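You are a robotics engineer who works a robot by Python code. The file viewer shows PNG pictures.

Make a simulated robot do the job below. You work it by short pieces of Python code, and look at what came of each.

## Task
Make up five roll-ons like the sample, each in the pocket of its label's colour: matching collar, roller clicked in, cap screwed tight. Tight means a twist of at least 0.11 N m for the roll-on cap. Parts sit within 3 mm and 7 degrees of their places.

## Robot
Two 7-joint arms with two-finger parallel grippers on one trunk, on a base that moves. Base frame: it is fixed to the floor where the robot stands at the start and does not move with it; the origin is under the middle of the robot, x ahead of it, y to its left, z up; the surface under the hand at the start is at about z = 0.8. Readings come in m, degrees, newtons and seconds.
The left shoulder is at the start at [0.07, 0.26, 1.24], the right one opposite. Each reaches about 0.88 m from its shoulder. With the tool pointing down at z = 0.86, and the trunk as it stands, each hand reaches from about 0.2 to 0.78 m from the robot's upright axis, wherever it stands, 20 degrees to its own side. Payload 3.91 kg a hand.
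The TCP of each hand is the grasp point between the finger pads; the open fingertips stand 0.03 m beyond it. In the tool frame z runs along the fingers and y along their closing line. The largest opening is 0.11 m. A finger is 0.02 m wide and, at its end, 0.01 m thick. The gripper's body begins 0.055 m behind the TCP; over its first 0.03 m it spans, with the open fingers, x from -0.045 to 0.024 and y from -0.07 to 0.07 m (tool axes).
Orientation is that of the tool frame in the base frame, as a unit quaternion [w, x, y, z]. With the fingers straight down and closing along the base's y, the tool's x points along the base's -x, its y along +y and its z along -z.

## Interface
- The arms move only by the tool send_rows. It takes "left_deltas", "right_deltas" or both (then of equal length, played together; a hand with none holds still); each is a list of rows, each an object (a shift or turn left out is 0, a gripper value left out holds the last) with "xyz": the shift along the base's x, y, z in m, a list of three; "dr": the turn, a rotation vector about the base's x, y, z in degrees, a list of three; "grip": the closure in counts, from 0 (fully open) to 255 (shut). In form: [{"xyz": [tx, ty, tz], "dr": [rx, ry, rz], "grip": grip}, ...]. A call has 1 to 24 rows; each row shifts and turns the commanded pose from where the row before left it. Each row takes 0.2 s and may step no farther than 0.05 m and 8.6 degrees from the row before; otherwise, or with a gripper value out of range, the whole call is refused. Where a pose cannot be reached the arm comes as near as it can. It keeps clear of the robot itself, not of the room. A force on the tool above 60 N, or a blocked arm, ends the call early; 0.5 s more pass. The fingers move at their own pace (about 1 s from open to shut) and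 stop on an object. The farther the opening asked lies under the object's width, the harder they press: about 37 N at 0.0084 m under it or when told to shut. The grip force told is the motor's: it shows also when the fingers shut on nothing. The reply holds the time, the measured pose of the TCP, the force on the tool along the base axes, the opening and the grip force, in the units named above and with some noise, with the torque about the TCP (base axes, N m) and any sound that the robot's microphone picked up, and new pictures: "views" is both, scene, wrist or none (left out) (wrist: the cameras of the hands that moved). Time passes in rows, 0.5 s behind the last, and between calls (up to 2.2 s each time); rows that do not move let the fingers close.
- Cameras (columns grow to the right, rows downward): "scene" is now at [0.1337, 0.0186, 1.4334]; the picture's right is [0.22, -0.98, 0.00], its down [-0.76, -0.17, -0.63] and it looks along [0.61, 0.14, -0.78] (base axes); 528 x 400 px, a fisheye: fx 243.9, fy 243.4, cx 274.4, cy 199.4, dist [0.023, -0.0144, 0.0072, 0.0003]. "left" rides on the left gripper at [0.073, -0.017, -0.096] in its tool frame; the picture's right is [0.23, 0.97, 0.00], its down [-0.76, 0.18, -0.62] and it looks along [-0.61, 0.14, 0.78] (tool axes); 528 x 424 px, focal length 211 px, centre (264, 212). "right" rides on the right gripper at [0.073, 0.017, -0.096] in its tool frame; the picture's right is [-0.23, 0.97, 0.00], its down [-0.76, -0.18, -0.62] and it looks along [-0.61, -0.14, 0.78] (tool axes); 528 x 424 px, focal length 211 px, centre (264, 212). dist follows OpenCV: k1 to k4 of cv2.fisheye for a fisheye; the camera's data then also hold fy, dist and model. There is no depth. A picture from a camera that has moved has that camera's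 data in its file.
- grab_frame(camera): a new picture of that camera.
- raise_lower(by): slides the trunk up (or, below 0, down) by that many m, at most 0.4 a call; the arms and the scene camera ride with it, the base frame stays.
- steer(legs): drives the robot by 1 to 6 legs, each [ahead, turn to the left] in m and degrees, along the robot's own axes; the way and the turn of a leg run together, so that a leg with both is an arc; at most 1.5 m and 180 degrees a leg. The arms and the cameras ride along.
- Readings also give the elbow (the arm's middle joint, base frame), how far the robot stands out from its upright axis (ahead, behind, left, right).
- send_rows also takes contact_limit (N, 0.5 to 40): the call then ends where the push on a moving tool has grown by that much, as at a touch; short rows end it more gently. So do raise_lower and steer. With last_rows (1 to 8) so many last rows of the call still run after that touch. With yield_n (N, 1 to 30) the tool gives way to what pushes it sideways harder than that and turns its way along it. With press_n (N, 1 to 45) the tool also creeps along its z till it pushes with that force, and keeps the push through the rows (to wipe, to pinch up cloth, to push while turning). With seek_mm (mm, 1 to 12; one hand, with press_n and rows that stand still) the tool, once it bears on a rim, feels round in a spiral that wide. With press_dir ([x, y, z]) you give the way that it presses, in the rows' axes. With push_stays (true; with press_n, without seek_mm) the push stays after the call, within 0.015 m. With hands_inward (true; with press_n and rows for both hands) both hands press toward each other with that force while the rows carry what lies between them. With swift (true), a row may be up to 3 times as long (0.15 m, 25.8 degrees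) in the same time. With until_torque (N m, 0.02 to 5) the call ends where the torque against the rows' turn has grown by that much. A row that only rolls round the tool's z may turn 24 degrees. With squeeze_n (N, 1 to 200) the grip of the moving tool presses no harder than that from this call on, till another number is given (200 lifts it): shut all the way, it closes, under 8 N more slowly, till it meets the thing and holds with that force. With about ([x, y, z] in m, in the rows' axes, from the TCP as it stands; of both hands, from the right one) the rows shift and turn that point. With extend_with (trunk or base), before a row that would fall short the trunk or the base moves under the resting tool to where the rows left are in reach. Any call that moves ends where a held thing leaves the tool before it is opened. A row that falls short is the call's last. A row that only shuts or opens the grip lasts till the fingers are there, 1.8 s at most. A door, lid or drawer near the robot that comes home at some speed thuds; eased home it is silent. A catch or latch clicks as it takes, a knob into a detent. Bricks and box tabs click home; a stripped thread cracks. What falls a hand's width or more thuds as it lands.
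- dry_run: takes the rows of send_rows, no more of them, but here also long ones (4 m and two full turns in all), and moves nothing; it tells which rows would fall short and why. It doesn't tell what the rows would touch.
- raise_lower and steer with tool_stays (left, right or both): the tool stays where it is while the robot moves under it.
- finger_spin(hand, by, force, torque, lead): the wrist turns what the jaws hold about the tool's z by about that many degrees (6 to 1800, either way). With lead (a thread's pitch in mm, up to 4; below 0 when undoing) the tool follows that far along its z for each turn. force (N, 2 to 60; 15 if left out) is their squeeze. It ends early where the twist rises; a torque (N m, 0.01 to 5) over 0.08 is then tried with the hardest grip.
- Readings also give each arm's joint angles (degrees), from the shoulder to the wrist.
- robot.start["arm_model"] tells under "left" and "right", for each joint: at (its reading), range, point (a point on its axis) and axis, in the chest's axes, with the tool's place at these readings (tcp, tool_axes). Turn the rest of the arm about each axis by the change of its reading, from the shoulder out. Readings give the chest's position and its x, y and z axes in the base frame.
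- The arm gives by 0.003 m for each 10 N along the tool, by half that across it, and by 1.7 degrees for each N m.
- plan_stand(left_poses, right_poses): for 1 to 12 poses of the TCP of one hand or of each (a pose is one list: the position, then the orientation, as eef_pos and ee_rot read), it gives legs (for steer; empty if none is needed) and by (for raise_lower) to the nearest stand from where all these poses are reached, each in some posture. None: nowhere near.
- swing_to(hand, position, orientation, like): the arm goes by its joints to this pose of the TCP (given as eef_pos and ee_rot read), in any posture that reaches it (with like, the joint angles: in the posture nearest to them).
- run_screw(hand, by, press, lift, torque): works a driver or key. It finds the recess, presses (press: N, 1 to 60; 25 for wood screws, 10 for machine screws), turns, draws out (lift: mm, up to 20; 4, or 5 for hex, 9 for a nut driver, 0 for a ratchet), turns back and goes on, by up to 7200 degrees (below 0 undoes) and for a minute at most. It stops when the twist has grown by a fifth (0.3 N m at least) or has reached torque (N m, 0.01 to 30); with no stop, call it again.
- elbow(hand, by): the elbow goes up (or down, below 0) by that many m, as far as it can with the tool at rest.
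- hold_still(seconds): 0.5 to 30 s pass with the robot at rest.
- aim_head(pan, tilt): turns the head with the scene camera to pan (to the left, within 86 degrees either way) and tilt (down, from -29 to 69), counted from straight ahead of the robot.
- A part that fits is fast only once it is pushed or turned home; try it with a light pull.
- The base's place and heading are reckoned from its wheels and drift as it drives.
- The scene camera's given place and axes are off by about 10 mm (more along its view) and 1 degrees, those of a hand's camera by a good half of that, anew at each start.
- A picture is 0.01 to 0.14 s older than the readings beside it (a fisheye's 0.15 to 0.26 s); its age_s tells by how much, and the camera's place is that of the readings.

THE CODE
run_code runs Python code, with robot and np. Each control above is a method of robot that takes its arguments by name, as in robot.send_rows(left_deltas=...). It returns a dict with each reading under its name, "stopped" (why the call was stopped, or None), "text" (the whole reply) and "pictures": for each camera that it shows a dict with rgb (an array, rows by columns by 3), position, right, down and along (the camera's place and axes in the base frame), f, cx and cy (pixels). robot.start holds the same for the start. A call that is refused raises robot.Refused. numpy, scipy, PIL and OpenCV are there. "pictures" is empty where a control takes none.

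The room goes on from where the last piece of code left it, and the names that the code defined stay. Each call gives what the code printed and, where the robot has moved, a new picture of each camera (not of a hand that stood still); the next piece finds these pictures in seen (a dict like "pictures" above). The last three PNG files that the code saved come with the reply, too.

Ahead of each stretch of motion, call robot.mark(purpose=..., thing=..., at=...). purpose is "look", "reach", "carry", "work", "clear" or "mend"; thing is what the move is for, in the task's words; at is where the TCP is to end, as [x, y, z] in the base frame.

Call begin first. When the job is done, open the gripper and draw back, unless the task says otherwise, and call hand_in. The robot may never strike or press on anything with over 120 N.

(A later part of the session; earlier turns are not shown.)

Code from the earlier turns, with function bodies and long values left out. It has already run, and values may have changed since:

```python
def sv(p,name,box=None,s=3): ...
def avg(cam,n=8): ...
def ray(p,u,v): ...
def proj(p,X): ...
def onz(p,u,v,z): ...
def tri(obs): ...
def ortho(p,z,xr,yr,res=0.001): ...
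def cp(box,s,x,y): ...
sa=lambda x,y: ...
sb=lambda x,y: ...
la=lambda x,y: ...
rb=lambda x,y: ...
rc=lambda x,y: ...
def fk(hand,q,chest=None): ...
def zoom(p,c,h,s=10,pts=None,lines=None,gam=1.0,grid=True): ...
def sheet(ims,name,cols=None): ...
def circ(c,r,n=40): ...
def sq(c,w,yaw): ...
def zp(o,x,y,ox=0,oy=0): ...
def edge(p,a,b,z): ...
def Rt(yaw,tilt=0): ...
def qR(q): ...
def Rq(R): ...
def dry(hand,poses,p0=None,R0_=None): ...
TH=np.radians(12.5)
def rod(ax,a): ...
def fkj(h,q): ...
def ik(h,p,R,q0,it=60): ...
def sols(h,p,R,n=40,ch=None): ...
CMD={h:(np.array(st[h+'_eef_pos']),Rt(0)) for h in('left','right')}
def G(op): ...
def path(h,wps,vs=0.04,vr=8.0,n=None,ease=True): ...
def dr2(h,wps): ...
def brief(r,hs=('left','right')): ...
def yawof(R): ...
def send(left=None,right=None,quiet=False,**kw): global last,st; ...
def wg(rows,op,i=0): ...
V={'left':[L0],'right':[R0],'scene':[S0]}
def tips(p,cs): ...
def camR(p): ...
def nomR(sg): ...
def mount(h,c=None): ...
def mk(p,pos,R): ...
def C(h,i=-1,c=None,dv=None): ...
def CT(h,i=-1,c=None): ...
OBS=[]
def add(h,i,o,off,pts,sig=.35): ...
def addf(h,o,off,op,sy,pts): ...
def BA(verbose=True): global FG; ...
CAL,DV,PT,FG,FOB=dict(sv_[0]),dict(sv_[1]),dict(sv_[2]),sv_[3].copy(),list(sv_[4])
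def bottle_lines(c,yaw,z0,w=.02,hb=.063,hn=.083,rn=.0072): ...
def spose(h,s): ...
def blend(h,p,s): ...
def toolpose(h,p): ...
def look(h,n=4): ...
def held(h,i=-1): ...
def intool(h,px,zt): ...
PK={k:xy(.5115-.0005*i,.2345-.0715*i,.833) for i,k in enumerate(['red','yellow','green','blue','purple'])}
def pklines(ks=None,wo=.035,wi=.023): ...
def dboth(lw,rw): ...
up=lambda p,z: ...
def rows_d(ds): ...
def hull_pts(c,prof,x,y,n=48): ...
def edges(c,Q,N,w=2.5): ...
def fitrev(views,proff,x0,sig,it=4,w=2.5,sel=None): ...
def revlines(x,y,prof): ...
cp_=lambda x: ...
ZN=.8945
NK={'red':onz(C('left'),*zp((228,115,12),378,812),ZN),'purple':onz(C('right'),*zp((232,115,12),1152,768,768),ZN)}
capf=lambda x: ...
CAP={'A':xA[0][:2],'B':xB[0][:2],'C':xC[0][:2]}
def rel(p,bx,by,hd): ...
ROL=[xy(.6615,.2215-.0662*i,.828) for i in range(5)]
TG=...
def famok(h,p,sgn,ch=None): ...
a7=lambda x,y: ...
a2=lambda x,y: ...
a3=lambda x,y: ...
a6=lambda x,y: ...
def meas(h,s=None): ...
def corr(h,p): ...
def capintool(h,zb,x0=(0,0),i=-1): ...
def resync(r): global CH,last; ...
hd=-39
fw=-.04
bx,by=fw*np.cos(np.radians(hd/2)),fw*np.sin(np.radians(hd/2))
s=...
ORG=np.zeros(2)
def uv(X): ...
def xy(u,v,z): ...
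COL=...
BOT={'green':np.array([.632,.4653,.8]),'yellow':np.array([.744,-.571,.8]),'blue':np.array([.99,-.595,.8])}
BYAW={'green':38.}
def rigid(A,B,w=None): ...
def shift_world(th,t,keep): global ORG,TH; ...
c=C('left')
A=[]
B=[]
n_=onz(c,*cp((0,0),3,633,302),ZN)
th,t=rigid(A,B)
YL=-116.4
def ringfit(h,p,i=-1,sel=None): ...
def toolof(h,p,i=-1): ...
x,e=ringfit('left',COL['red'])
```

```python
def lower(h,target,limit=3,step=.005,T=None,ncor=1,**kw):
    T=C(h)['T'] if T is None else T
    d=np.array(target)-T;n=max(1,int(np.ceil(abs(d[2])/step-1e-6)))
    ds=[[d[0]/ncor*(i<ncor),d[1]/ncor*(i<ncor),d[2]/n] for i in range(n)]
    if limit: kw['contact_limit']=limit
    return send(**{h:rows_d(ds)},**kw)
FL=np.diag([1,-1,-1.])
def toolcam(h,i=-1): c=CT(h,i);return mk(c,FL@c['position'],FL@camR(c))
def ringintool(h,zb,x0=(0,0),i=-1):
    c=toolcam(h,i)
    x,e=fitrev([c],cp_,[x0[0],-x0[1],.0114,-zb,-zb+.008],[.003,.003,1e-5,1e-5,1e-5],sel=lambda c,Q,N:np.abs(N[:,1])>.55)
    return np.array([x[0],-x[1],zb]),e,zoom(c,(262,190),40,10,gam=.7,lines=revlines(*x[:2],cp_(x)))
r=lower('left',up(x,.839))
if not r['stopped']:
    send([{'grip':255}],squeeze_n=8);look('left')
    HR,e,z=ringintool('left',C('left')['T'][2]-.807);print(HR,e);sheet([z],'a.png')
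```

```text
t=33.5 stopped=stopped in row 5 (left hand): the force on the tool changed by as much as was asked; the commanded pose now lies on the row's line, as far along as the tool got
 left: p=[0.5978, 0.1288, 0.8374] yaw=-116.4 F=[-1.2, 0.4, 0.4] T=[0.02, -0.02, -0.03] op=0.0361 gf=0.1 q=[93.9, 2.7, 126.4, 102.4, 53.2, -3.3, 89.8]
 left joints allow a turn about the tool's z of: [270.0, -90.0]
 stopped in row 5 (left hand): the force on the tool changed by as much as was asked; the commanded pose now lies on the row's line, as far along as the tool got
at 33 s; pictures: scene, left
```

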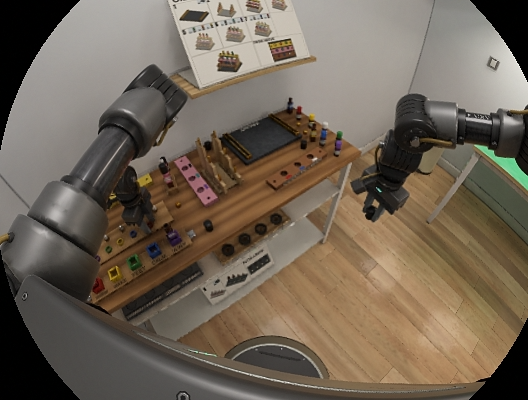

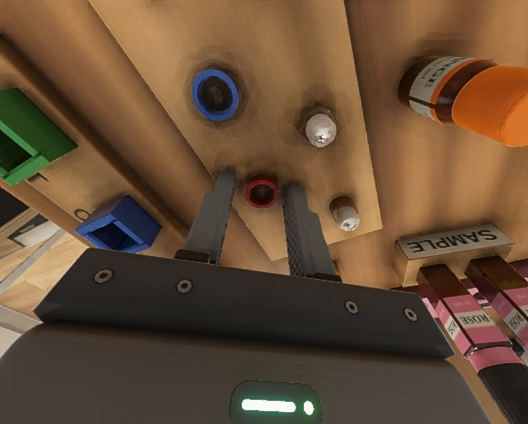

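```python
send([{'xyz':[0,0,.001]},{'grip':255}],squeeze_n=8);look('left')
HR,e,z=ringintool('left',C('left')['T'][2]-.807);print(HR,e);sheet([z],'a.png')
```

```text
t=34.9 stopped=None
 left: p=[0.599, 0.1277, 0.8392] yaw=-116.4 F=[0.2, -0.6, 1.0] T=[0.02, 0.01, -0.03] op=0.0225 gf=6.2 q=[94.0, 2.7, 126.3, 102.4, 53.3, -3.2, 89.8]
 left joints allow a turn about the tool's z of: [270.0, -90.0]
left view 9 T [0.5982 0.1286 0.8394] cmd [0.5978 0.1288 0.8384] yaw -116.4 [-0.0024  0.0037]
[0.0008 0.     0.0324] 0.15013513839413872
a.png 800 800 [(222, 150, 10)]
at 35 s; pictures: scene, left, a.png
```

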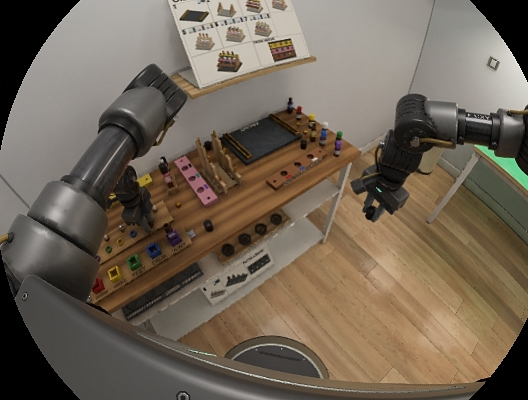

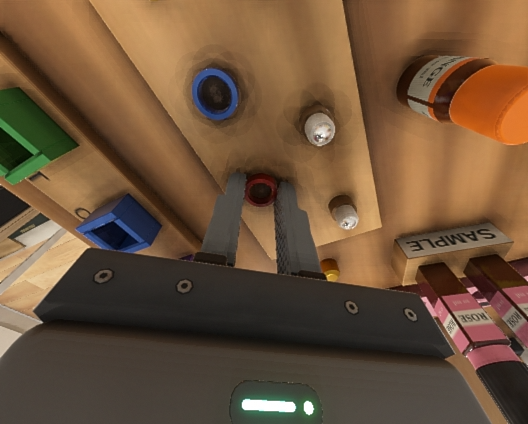

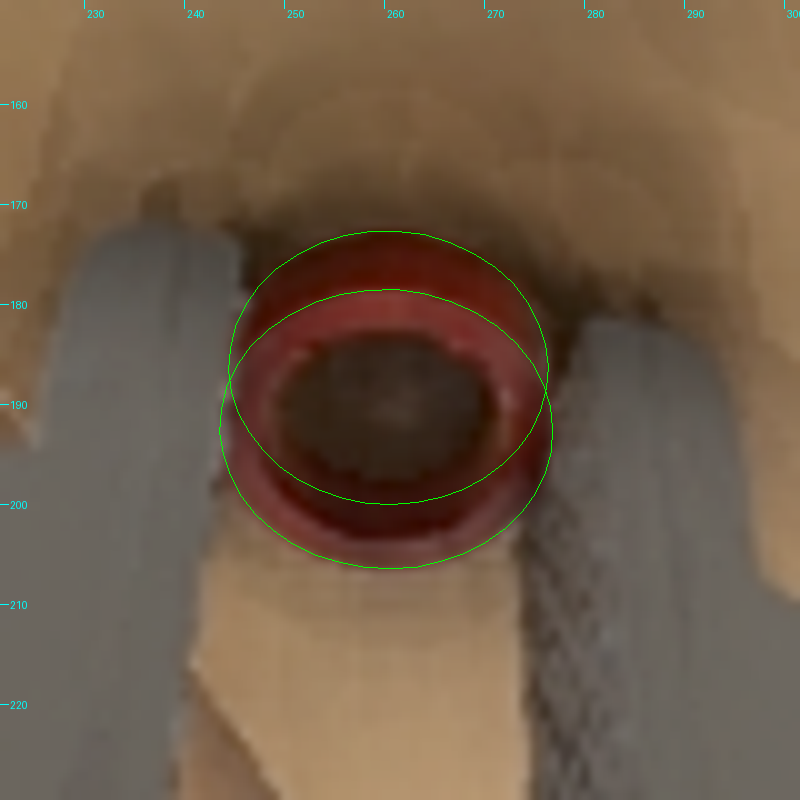

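```python
def over(h,tgt,off,yaw,z): 
    p=np.array(tgt[:2])-(Rt(yaw).as_matrix()@off)[:2];return up(p,z)
robot.mark(purpose='carry',thing='red collar',at=[*NK['red'][:2],.907])
p=over('left',NK['red'],HR,YL,.936);p0=CMD['left'][0]
send(path('left',[(up(p0,.875),YL),(up(p0+(p-p0)*.45,.935),YL),(up(p0+(p-p0)*.9,.955),YL),(up(p,.95),YL),(p,YL)],vs=.04));look('left')
HR2,e,z=ringintool('left',HR[2],HR);print(HR2,e)
def yawT(): return np.degrees(TH)
def botl(k): return bottle_lines(NK[k],yawT(),.812,.02,.062,.0825)[1:3]+[sq(PK[k],.035,yawT())]
sheet([zoom(C('left'),(262,178),45,12,gam=.6),zoom(C('left'),(262,178),45,12,gam=.6,lines=botl('red'))],'a.png')
```

```text
t=37.6 stopped=None
 left: p=[0.4495, 0.3373, 0.939] yaw=-116.5 F=[0.1, 0.1, 0.2] T=[0.01, 0.0, -0.02] op=0.0225 gf=5.0 q=[105.7, 31.3, 106.4, 133.5, 62.7, -6.6, 31.2]
 left joints allow a turn about the tool's z of: [200.0, -140.0]
left view 10 T [0.4499 0.3383 0.9393] cmd [0.4478 0.3385 0.936 ] yaw -116.4 [0.002  0.0025]
[0.0008 0.     0.0324] 0.15654316073243463
a.png 1080 1080 [(217, 133, 12), (217, 133, 12)]
at 38 s; pictures: scene, left
```

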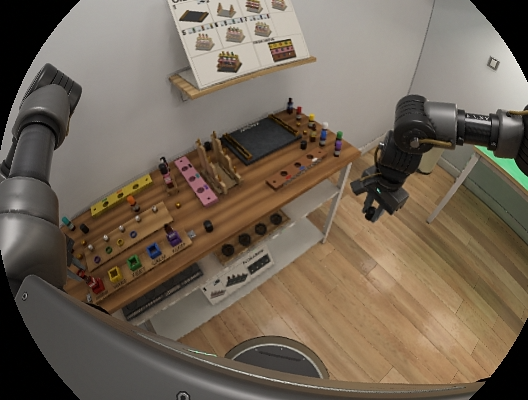

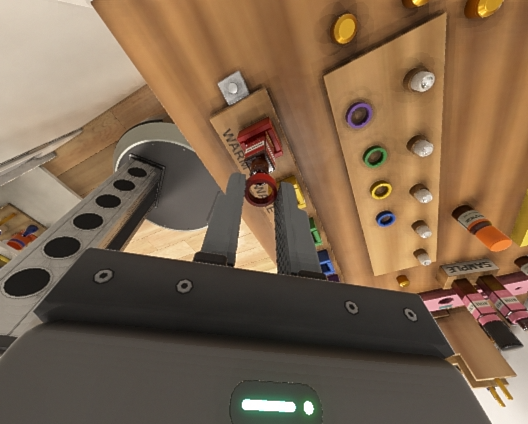

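```python
c=C('left')
for k in('purple','green','yellow','blue'): x,e=ringfit('left',COL[k]);print(k,(x[:2]-COL[k][:2])*1e3,e)
sheet([zoom(c,(262,168),(38,48),12,gam=.6),zoom(c,(262,168),(38,48),12,gam=.6,lines=botl('red'))],'a.png')
print(toolof('left',NK['red']),HR)
```

```text
purple [0.1894 0.838 ] 0.1770798085743189
green [0.207  0.7487] 0.12453897849957041
yellow [0.4832 4.534 ] 0.5606444458763198
blue [-0.0777  0.4123] 0.21084635852766598
a.png 912 1152 [(224, 120, 12), (224, 120, 12)]
[-0.0002 -0.002   0.0448] [0.0008 0.     0.0324]
at 38 s; pictures: a.png
```

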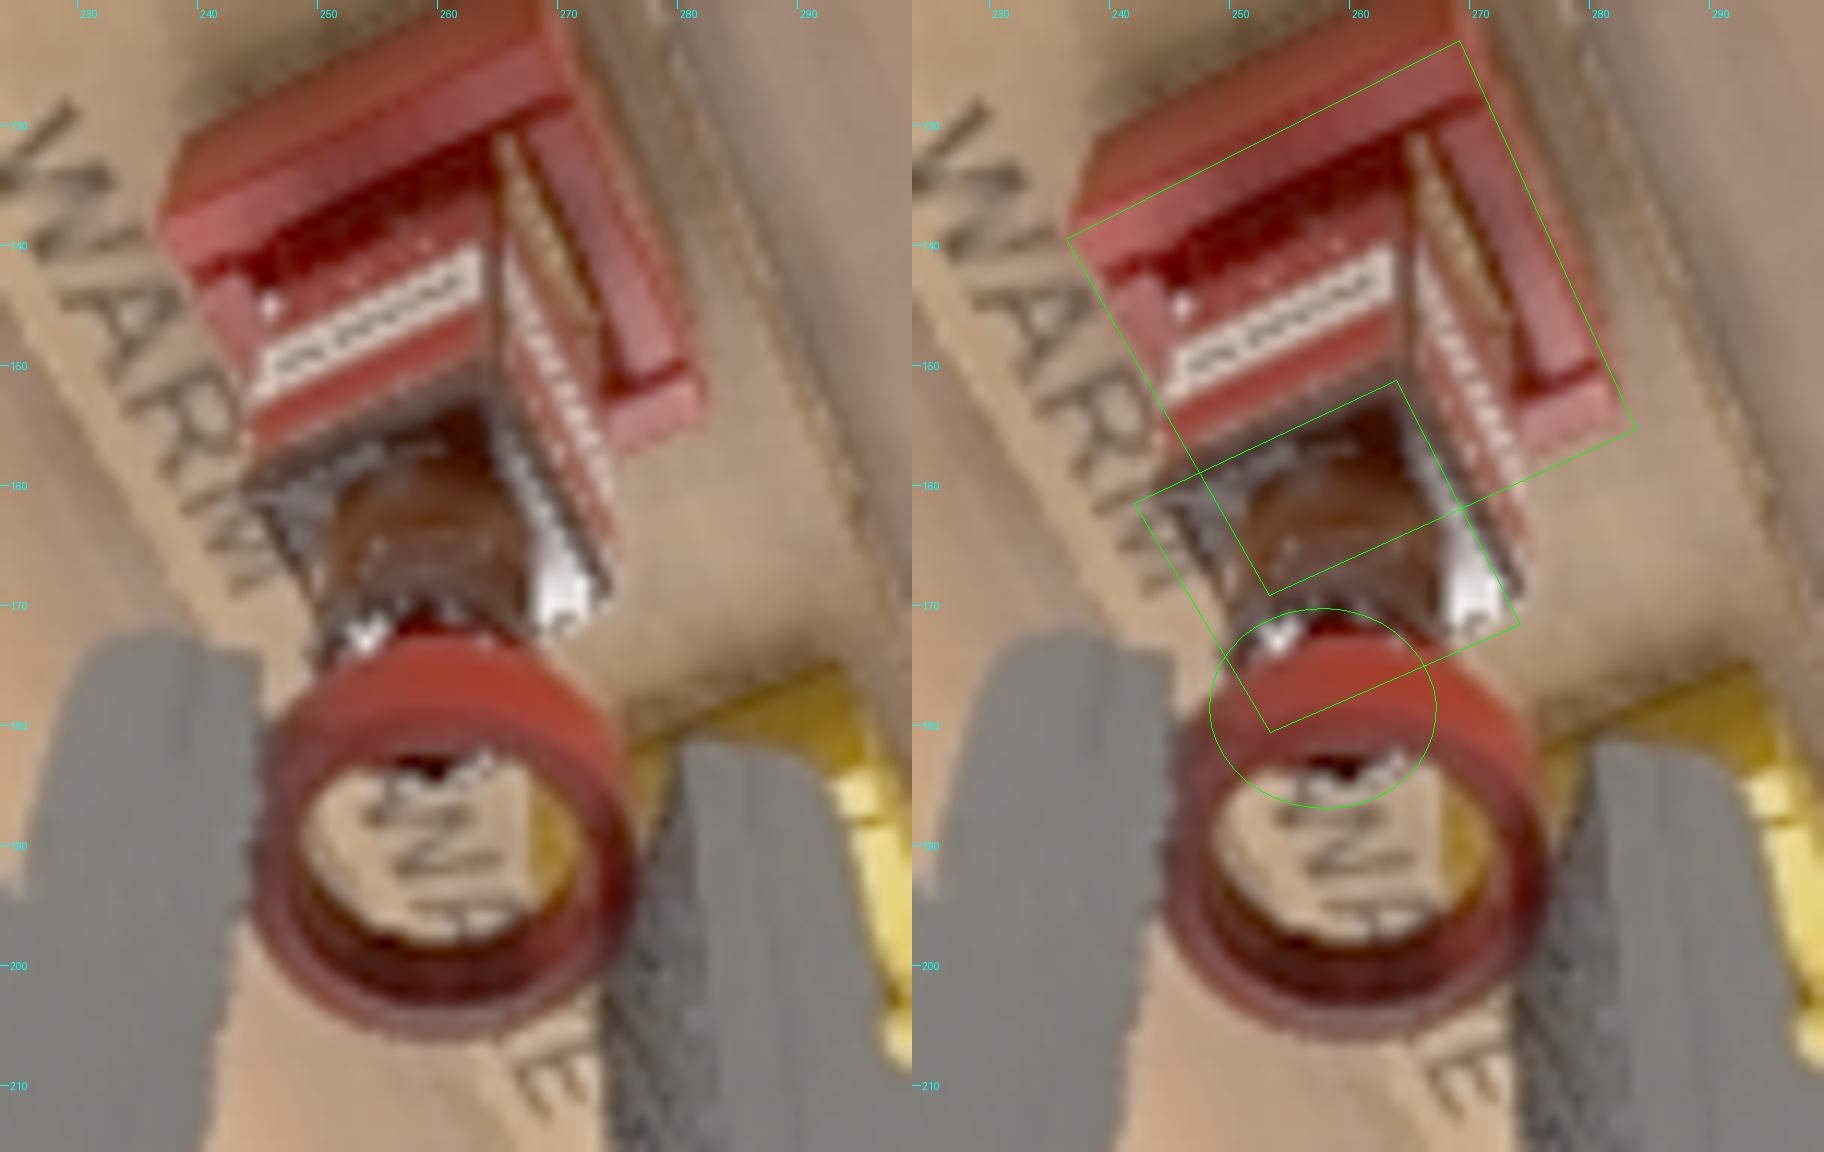

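```python
n_=onz(c,*zp((224,120,12),1323-912+9,708-17),ZN);print(n_,NK['red'],toolof('left',n_));NK['red']=n_
def aim(h,tgt,off,zbot):
    c=C(h);return np.array([tgt[0],tgt[1],zbot])-c['R']@off
tg=aim('left',NK['red'],HR,.8735);print(tg,c['T'])
r=lower('left',tg,limit=3,step=.004);look('left');print('collar bottom',C('left')['T'][2]-HR[2])
sheet([zoom(C('left'),(262,190),(45,48),10,gam=.6)],'a.png')
```

```text
[0.449  0.3404 0.8945] [0.4481 0.3392 0.8945] [ 0.0014 -0.0018  0.0448]
[0.4486 0.3397 0.9059] [0.4499 0.3383 0.9393]
t=39.7 stopped=None
 left: p=[0.4481, 0.339, 0.9054] yaw=-116.4 F=[-0.4, -0.8, 2.5] T=[-0.04, -0.02, 0.0] op=0.0225 gf=5.2 q=[100.8, 33.3, 112.8, 130.9, 61.8, -11.3, 32.8]
 left joints allow a turn about the tool's z of: [200.0, -140.0]
left view 11 T [0.4481 0.3396 0.9059] cmd [0.4464 0.3399 0.9026] yaw -116.5 [0.0014 0.0028]
collar bottom 0.873512331980635
a.png 900 960 [(217, 142, 10)]
at 40 s; pictures: scene, left, a.png
```

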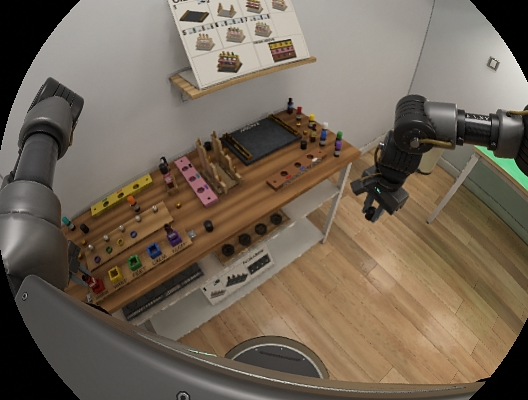

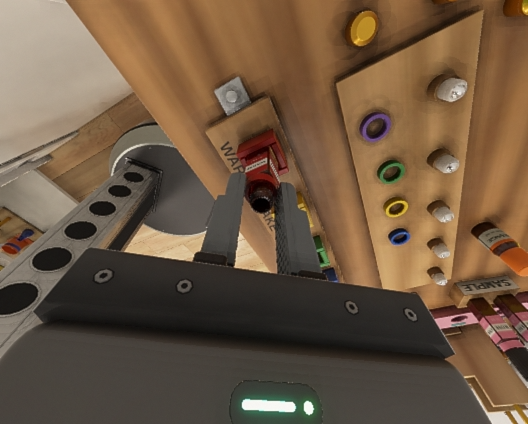

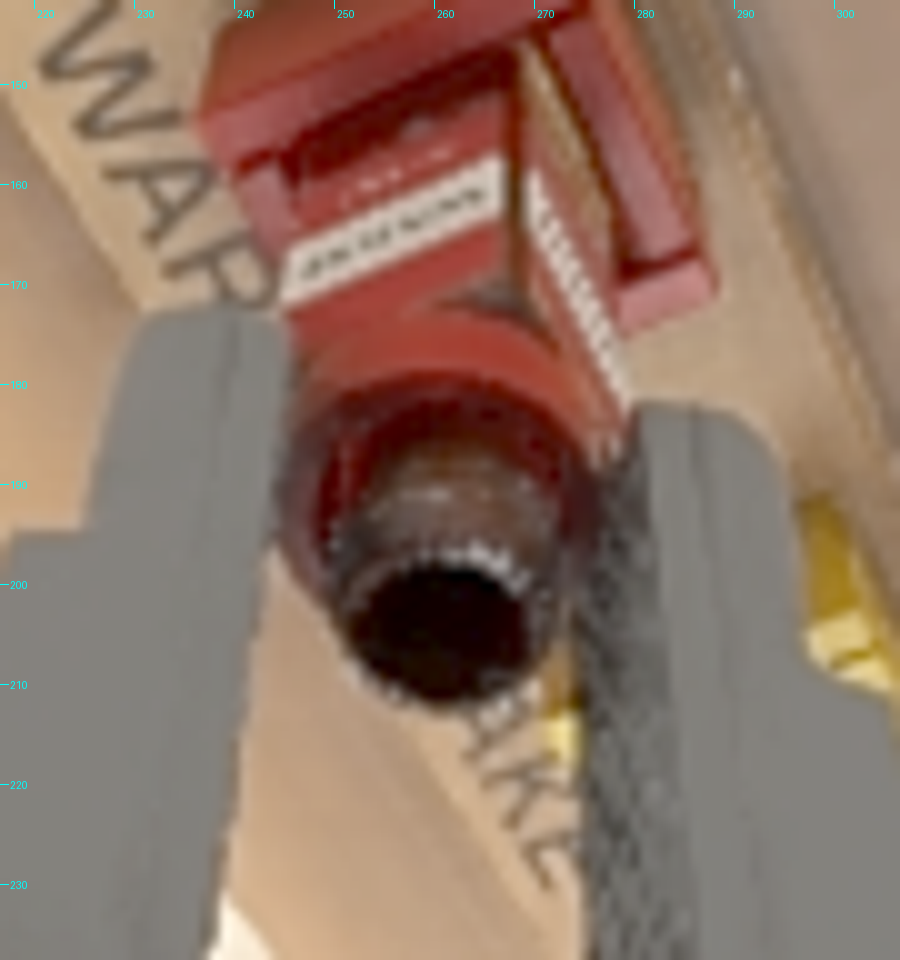

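```python
rp=lambda x:[(x[2],x[3]),(x[2],x[4]),(x[5],x[6])]
vs=[C('left',i) for i in(2,3,4,5,6,10,11)]
x,e=fitrev(vs,rp,[*ROL[0][:2],.007,.816,.825,.006,.828],[.002,.002,.001,.002,.002,.001,.002]);print(x,e,ROL[0]);RP=rp(x)
ROL[0]=up(x,.828)
robot.mark(purpose='clear',thing='red collar',at=[*CMD['left'][0][:2],.94])
p0=corr('left',meas('left')[0])
send([{'grip':G(.034)}]+path('left',[(up(p0,.94),YL)],vs=.035))
look('left');zc=zoom(C('left'),(262,168),(38,48),10,gam=.6,lines=botl('red'))
robot.mark(purpose='reach',thing='roller for the red roll-on',at=[*ROL[0][:2],.8475])
send(wg(path('left',[(up((p0+ROL[0]*3)/4,.925),YL),(up(ROL[0],.89),YL),(up(ROL[0],.872),YL)],vs=.035),.028,1));look('left')
def rolfit(h,p,i=-1):
    return fitrev([C(h,i)],lambda x:RP,[p[0],p[1]],[.003,.003],it=5,w=3)
x,e=rolfit('left',ROL[0]);print(x,e,toolof('left',up(x,.816)))
sheet([zc,zoom(C('left'),(262,168),(38,48),10,gam=.8,lines=revlines(*x[:2],RP))],'a.png')
```

```text
[0.5986 0.3594 0.0069 0.8167 0.8267 0.0063 0.8277] 0.3502086033452218 [0.598  0.3592 0.828 ]
t=41.3 stopped=None
 left: p=[0.447, 0.3385, 0.9442] yaw=-116.4 F=[0.1, 0.6, 0.1] T=[0.01, 0.0, -0.01] op=0.0345 gf=0.1 q=[107.3, 31.6, 105.1, 134.6, 62.3, -5.9, 29.7]
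 left joints allow a turn about the tool's z of: [200.0, -140.0]
left view 12 T [0.4464 0.3382 0.9432] cmd [0.4464 0.3399 0.94  ] yaw -116.4 [0.0022 0.002 ]
t=43.3 stopped=None
 left: p=[0.6014, 0.3581, 0.8749] yaw=-116.4 F=[-1.0, -0.5, 0.5] T=[0.01, 0.03, 0.01] op=0.0295 gf=0.2 q=[98.0, 33.0, 117.9, 96.8, 57.0, 3.0, 63.4]
 left joints allow a turn about the tool's z of: [240.0, -120.0]
left view 13 T [0.6003 0.3574 0.8741] cmd [0.5986 0.3594 0.872 ] yaw -116.4 [0.0004 0.0038]
[0.599 0.359] 0.1853762322313558 [ 0.0007 -0.0018  0.0581]
a.png 760 960 [(224, 120, 10), (224, 120, 10)]
at 43 s; pictures: scene, left, a.png
```

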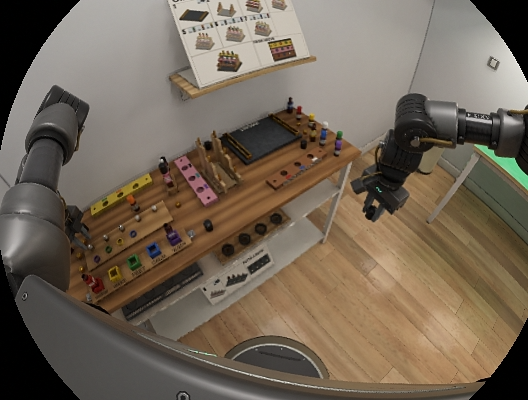

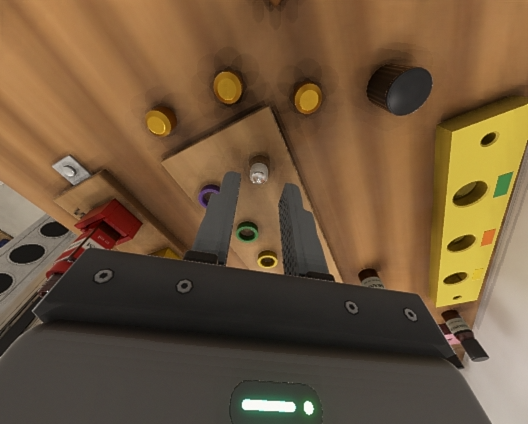

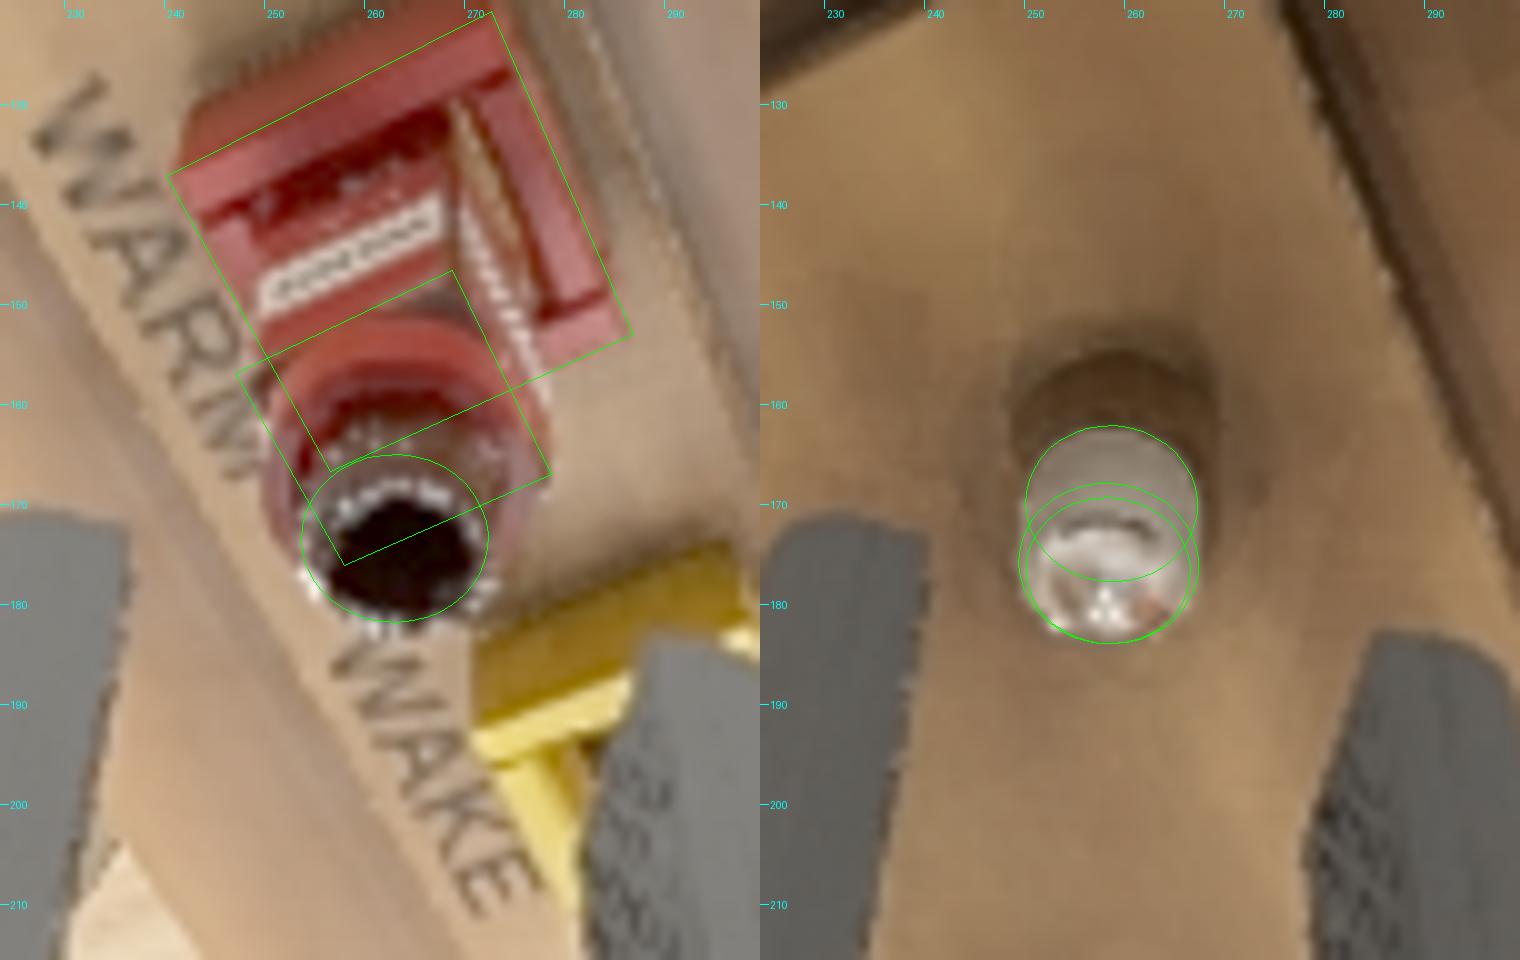

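```python
o12=(C('left',12),)+zp((224,120,10),397,549);o11=(C('left',11),)+zp((217,142,10),443,628);o6=(C('left',6),)+zp((228,115,12),378,812)
print(tri([o12,o11,o6]),[onz(*o,ZN) for o in(o12,o11,o6)])
print(tri([(C('left',7),)+cp((0,0),3,633,302),(C('right',6),)+zp((232,115,12),1152,768,768)]))
def rolintool(h,zf,x0=(0,0),i=-1):
    c=toolcam(h,i);pr=[(r,z-.8167-zf) for r,z in RP]
    x,e=fitrev([c],lambda x:pr,[x0[0],-x0[1]],[.003,.003],sel=lambda c,Q,N:np.abs(N[:,1])>.5)
    return np.array([x[0],-x[1],zf]),e,zoom(c,(262,188),32,12,gam=.8,lines=revlines(*x[:2],pr))
r=lower('left',up(x,.849))
if not r['stopped']:
    send([{'grip':255}],squeeze_n=8);look('left')
    HO,e,z=rolintool('left',C('left')['T'][2]-.8167);print(HO,e);sheet([z],'a.png')
```

```text
(array([0.4486, 0.3381, 0.8918]), [array([-0. ,  0.2]), array([0.2, 0.2]), array([ 0.1, -0.4])]) [array([0.449 , 0.3397, 0.8945]), array([0.4491, 0.3402, 0.8945]), array([0.4481, 0.3392, 0.8945])]
(array([0.5098, 0.0563, 0.8928]), [array([-0.2,  0.3]), array([ 0.3, -0.2])])
t=45.5 stopped=None
 left: p=[0.6002, 0.3596, 0.8488] yaw=-116.4 F=[-0.1, -0.3, -0.4] T=[-0.02, 0.0, -0.02] op=0.0295 gf=0.1 q=[94.7, 34.2, 121.3, 94.3, 55.7, 1.5, 64.6]
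 left joints allow a turn about the tool's z of: [240.0, -130.0]
t=47.5 stopped=None
 left: p=[0.6003, 0.3595, 0.8489] yaw=-116.4 F=[1.1, -0.2, 1.3] T=[-0.03, 0.01, 0.02] op=0.0128 gf=9.6 q=[94.7, 34.2, 121.3, 94.3, 55.8, 1.4, 64.6]
 left_mean force: [-0.01, 0.02, 0.06]
 right_mean force: [-0.07, 0.09, -0.22]
 left joints allow a turn about the tool's z of: [240.0, -130.0]
left view 14 T [0.6    0.3589 0.849 ] cmd [0.5974 0.361  0.8469] yaw -116.4 [0.0013 0.0014]
[-0.0002  0.0001  0.0323] 0.38089121370782325
a.png 768 768 [(230, 156, 12)]
at 48 s; pictures: scene, left, a.png
```

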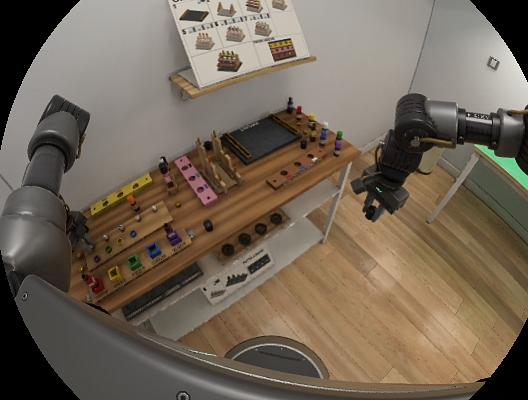

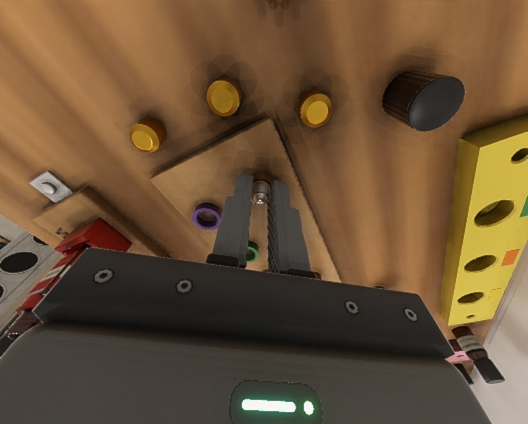

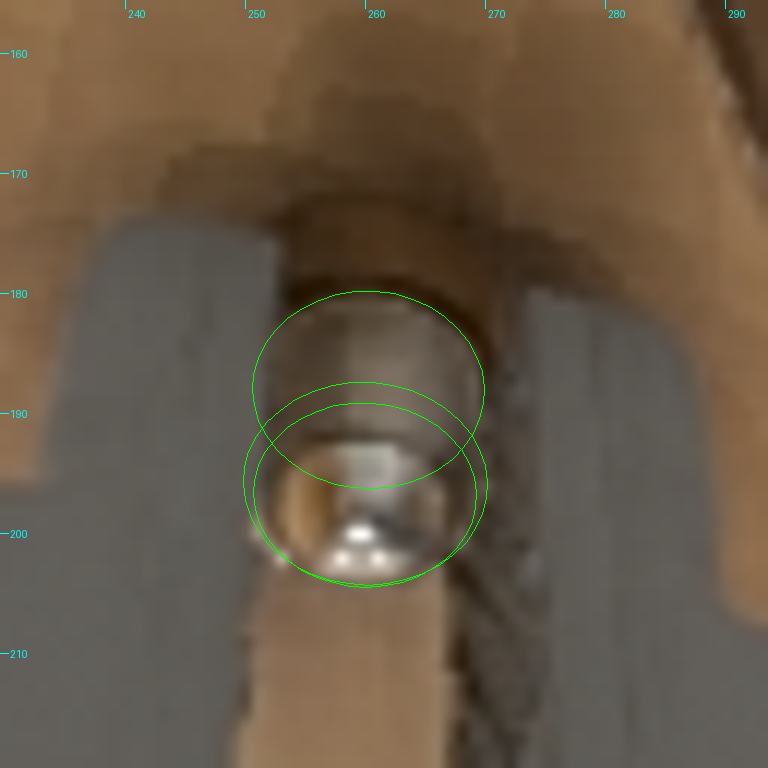

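```python
NK['red']=np.array([.4487,.3389,ZN]);NK['purple']=np.array([.5099,.0567,ZN])
robot.mark(purpose='carry',thing='roller for the red roll-on',at=[*NK['red'][:2],.927])
p=over('left',NK['red'],HO,YL,.944);p0=CMD['left'][0]
rows=rows_d([[0,0,.006],[0,0,.014]]);CM=CMD['left'];CMD['left']=(p0+[0,0,.02],CM[1])
rows+=path('left',[(up(p0+(p-p0)*.15,.91),YL),(up(p0+(p-p0)*.7,.96),YL),(up(p,.958),YL),(p,YL)],vs=.035);CMD['left']=CM
send(rows);look('left')
HO2,e,z=rolintool('left',HO[2],HO);print(HO2,e,toolof('left',NK['red']))
c=C('left');sheet([zoom(c,(262,176),(32,42),14,gam=.6),zoom(c,(262,176),(32,42),14,gam=.6,lines=botl('red')+[circ(up(NK['red'],.893),.0053)])],'a.png')
```

```text
t=49.8 stopped=None
 left: p=[0.4529, 0.3393, 0.9472] yaw=-116.4 F=[0.2, -0.4, 0.3] T=[0.01, -0.01, -0.01] op=0.0128 gf=9.6 q=[107.2, 30.7, 104.4, 133.7, 62.8, -4.8, 31.0]
 left joints allow a turn about the tool's z of: [200.0, -140.0]
left view 15 T [0.4522 0.3389 0.9475] cmd [0.4487 0.3392 0.944 ] yaw -116.5 [0.0004 0.0026]
[ 0.0009 -0.0005  0.0323] 0.5463468569440084 [-0.0016 -0.0031  0.053 ]
a.png 896 1176 [(230, 134, 14), (230, 134, 14)]
at 50 s; pictures: scene, left, a.png
```

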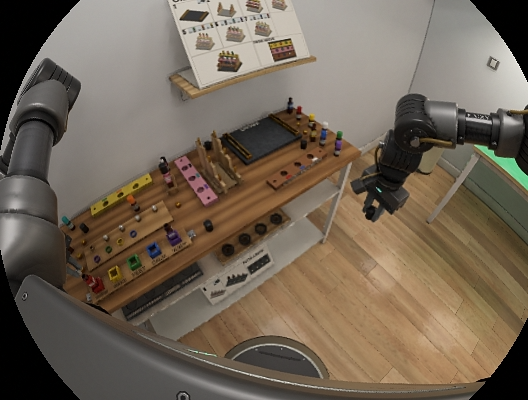

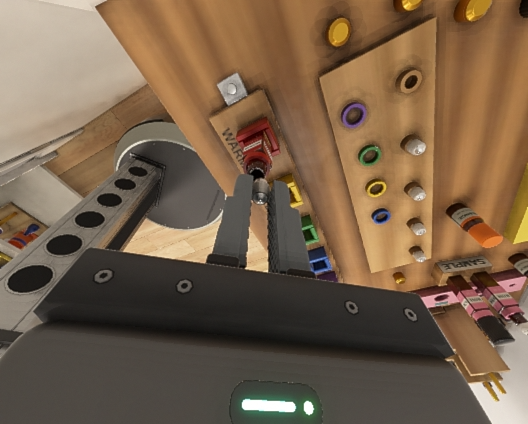

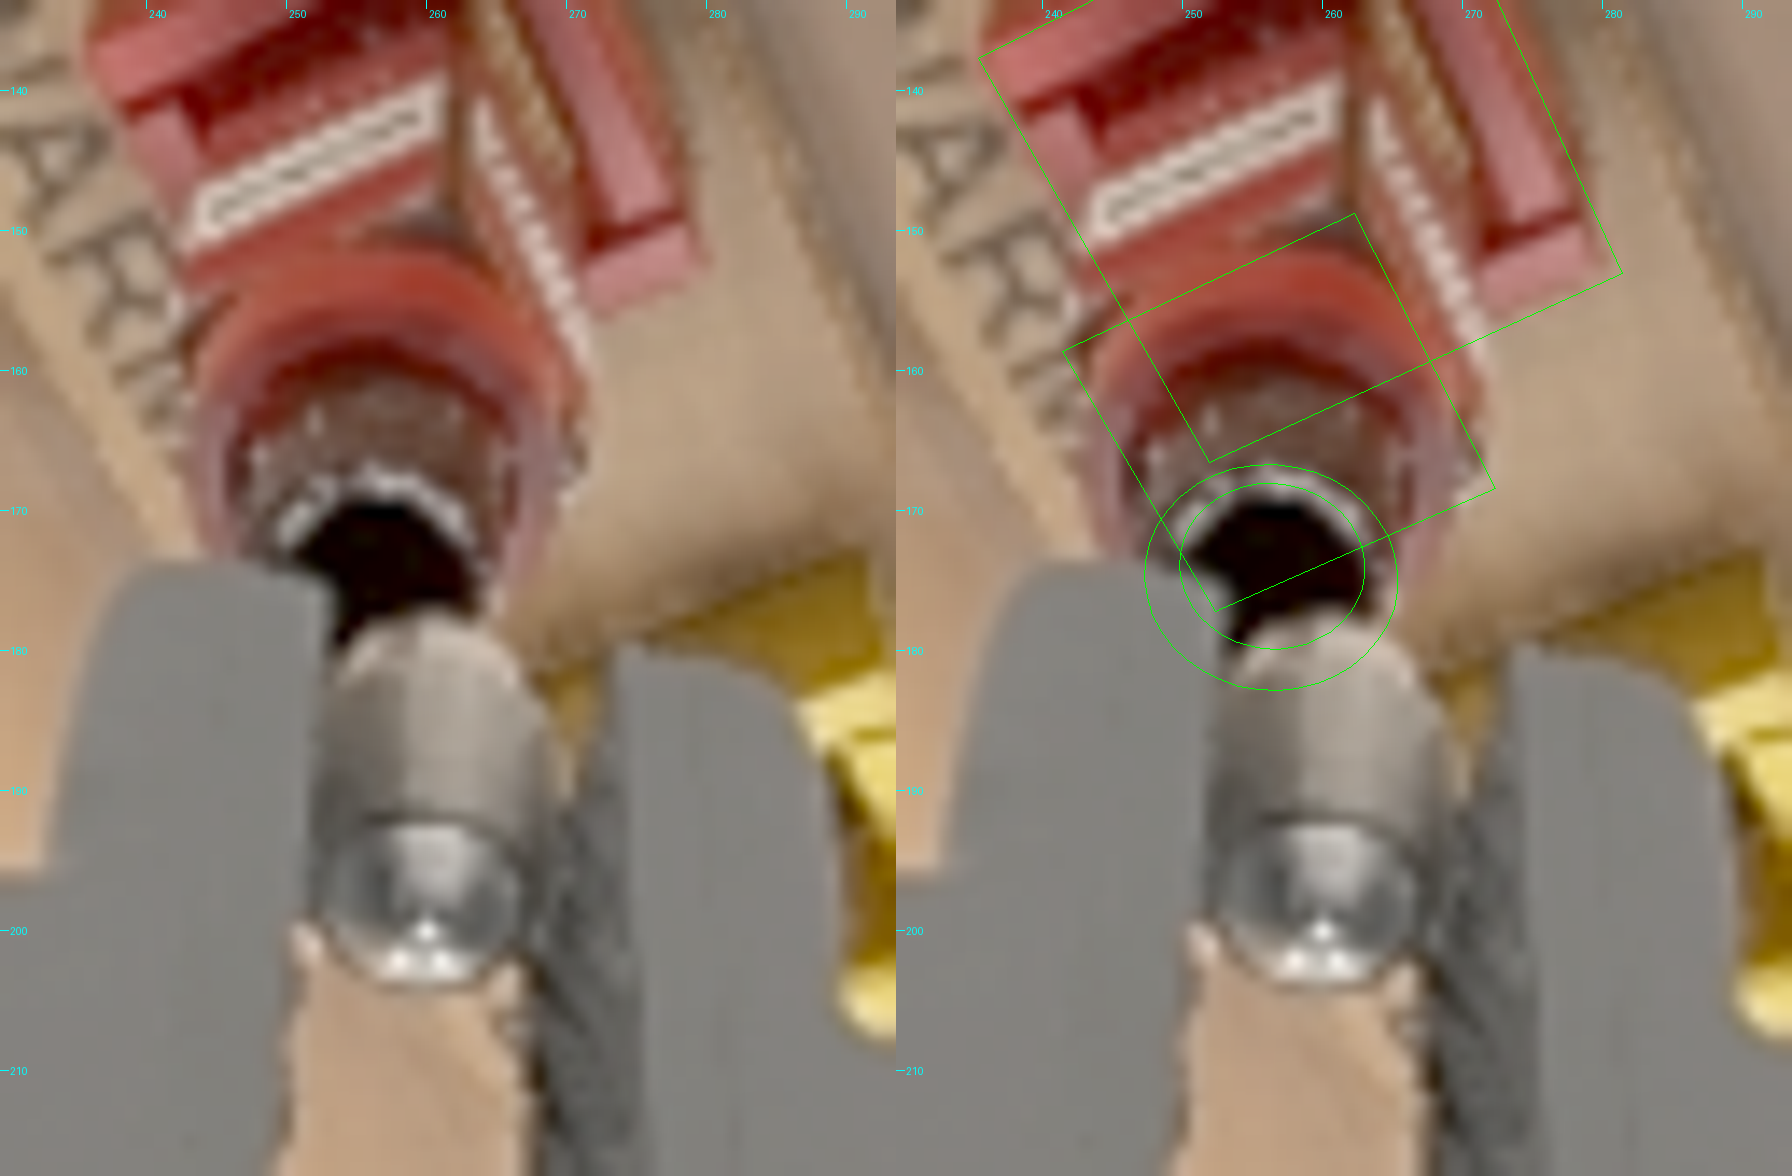

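```python
def settle_in(h,tgt,off,z1,z2,limit=3,tol=.0007):
    lower(h,aim(h,tgt,off,z1),limit=None,step=.004);look(h)
    print('err mm',(aim(h,tgt,off,z1)-C(h)['T'])*1e3)
    r=lower(h,aim(h,tgt,off,z2),limit=limit,step=.003);look(h)
    print('err mm',(aim(h,tgt,off,z2)-C(h)['T'])*1e3,'bottom',C(h)['T'][2]-off[2]);return r
r=settle_in('left',NK['red'],HO,ZN+.013,ZN-.001,limit=4)
sheet([zoom(C('left',-2),(262,182),(32,42),12,gam=.6),zoom(C('left'),(262,182),(32,42),12,gam=.6)],'a.png')
```

```text
t=50.6 stopped=None
 left: p=[0.4484, 0.3381, 0.9377] yaw=-116.5 F=[-1.1, -1.3, -0.1] T=[0.0, 0.0, -0.03] op=0.0128 gf=9.9 q=[106.0, 31.6, 106.0, 133.8, 62.7, -6.4, 30.4]
 left joints allow a turn about the tool's z of: [200.0, -140.0]
left view 16 T [0.4479 0.3387 0.9386] cmd [0.4452 0.3394 0.9363] yaw -116.5 [0.0003 0.0021]
err mm [0.7652 0.4597 1.21  ]
t=52.4 stopped=stopped in row 5 (left hand): the force on the tool changed by as much as was asked; the commanded pose now lies on the row's line, as far along as the tool got
 left: p=[0.4481, 0.3395, 0.9258] yaw=-116.4 F=[0.5, -0.1, -1.1] T=[0.03, -0.08, -0.01] op=0.0128 gf=9.8 q=[104.3, 32.3, 108.3, 132.9, 62.5, -8.2, 31.2]
 left joints allow a turn about the tool's z of: [200.0, -140.0]
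 heard: snap
 stopped in row 5 (left hand): the force on the tool changed by as much as was asked; the commanded pose now lies on the row's line, as far along as the tool got
left view 17 T [0.4478 0.3393 0.9265] cmd [0.4481 0.3395 0.9258] yaw -116.4 [0.0025 0.0017]
err mm [ 0.8263 -0.1175 -0.7573] bottom 0.894257566926334
a.png 768 1008 [(230, 140, 12), (230, 140, 12)]
at 52 s; pictures: scene, left, a.png
```

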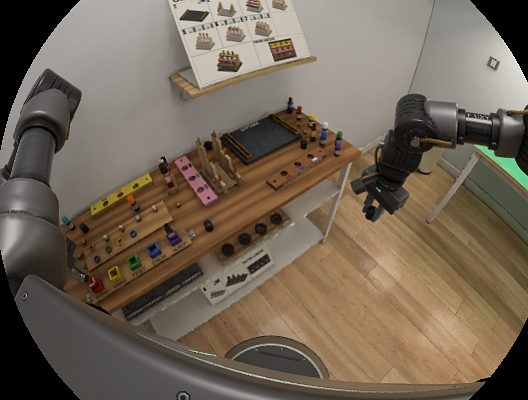

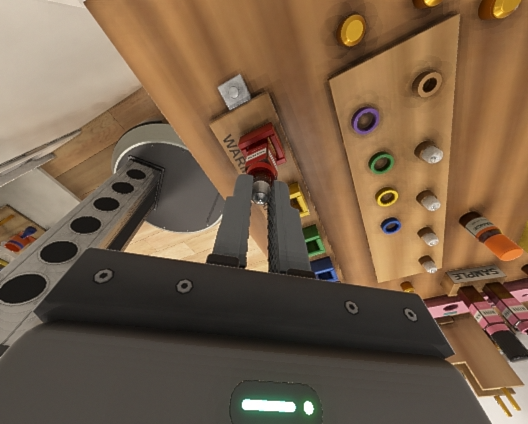

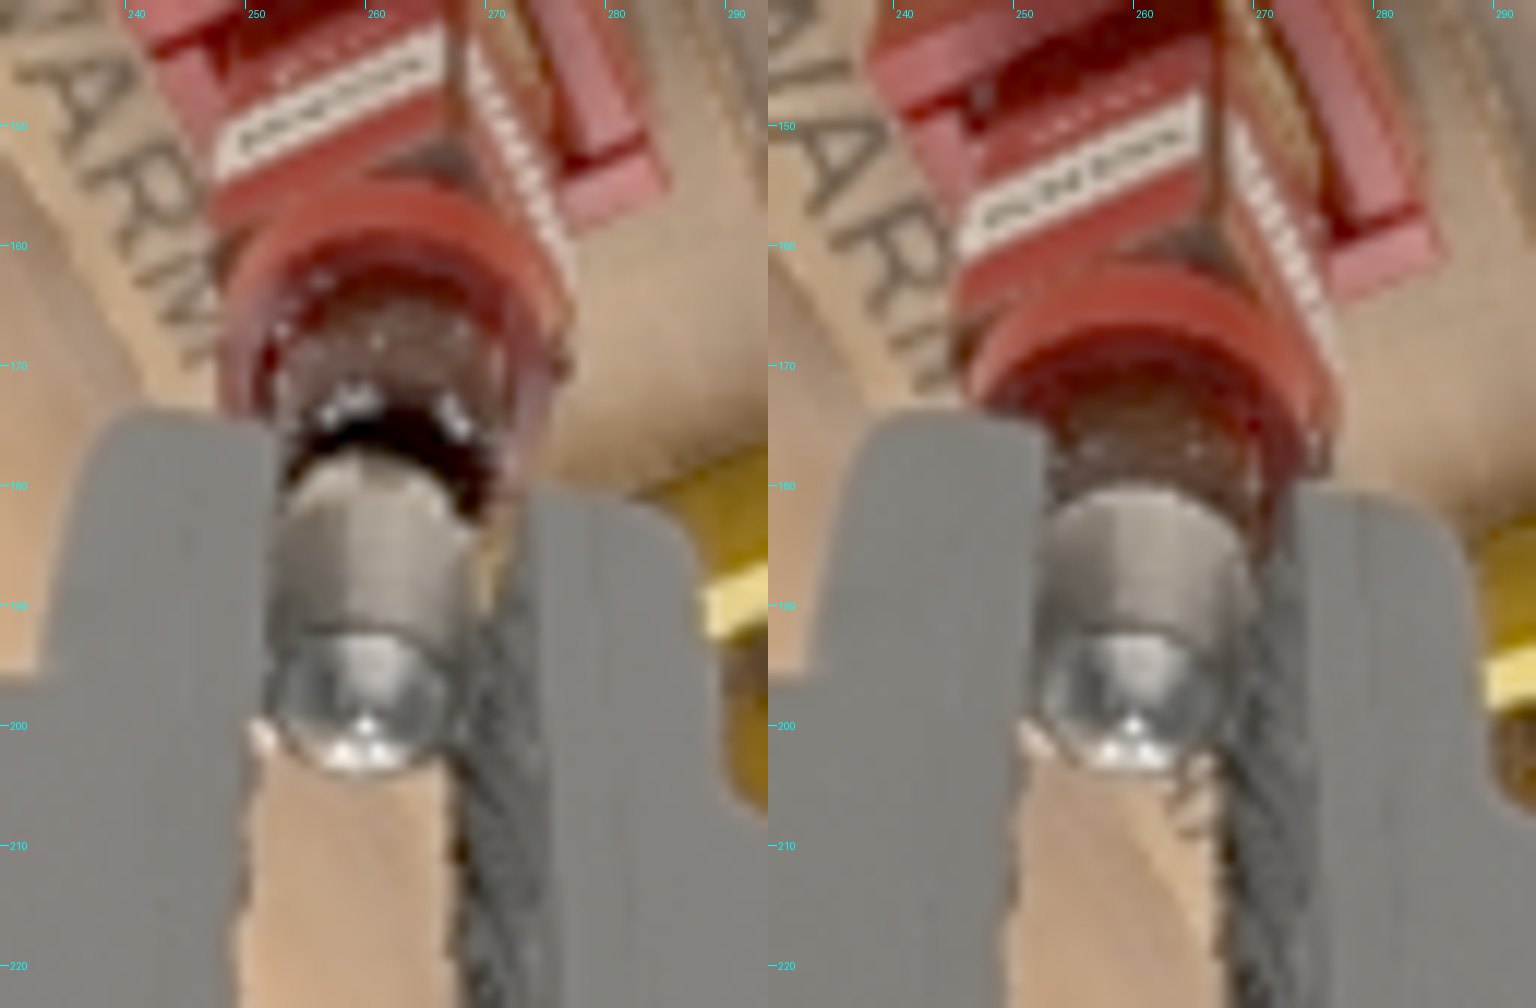

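```python
robot.mark(purpose='work',thing='roller of the red roll-on',at=[*NK['red'][:2],.926])
r=send(rows_d([[0,0,-.0015]]*4),contact_limit=9)
r=send(rows_d([[0,0,.002]]*2),contact_limit=4);look('left')
sheet([zoom(C('left',-2),(262,172),(32,42),12,gam=.6),zoom(C('left'),(262,172),(32,42),12,gam=.6)],'a.png')
```

```text
t=53.7 stopped=stopped in row 4 (left hand): the force on the tool changed by as much as was asked; the commanded pose now lies on the row's line, as far along as the tool got
 left: p=[0.4481, 0.3397, 0.9254] yaw=-116.4 F=[0.6, 0.0, 0.3] T=[0.02, -0.05, -0.01] op=0.0128 gf=9.8 q=[104.2, 32.3, 108.4, 132.8, 62.5, -8.2, 31.3]
 left joints allow a turn about the tool's z of: [200.0, -140.0]
 stopped in row 4 (left hand): the force on the tool changed by as much as was asked; the commanded pose now lies on the row's line, as far along as the tool got
t=54.5 stopped=None
 left: p=[0.4471, 0.3408, 0.9298] yaw=-116.5 F=[0.1, 0.5, -1.1] T=[0.03, -0.09, 0.0] op=0.0128 gf=9.8 q=[104.7, 32.3, 107.6, 133.1, 62.6, -7.8, 30.8]
 left joints allow a turn about the tool's z of: [200.0, -140.0]
left view 18 T [0.4475 0.3404 0.93  ] cmd [0.4481 0.3397 0.9294] yaw -116.5 [0.0025 0.0032]
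a.png 768 1008 [(230, 130, 12), (230, 130, 12)]
at 55 s; pictures: scene, left, a.png
```

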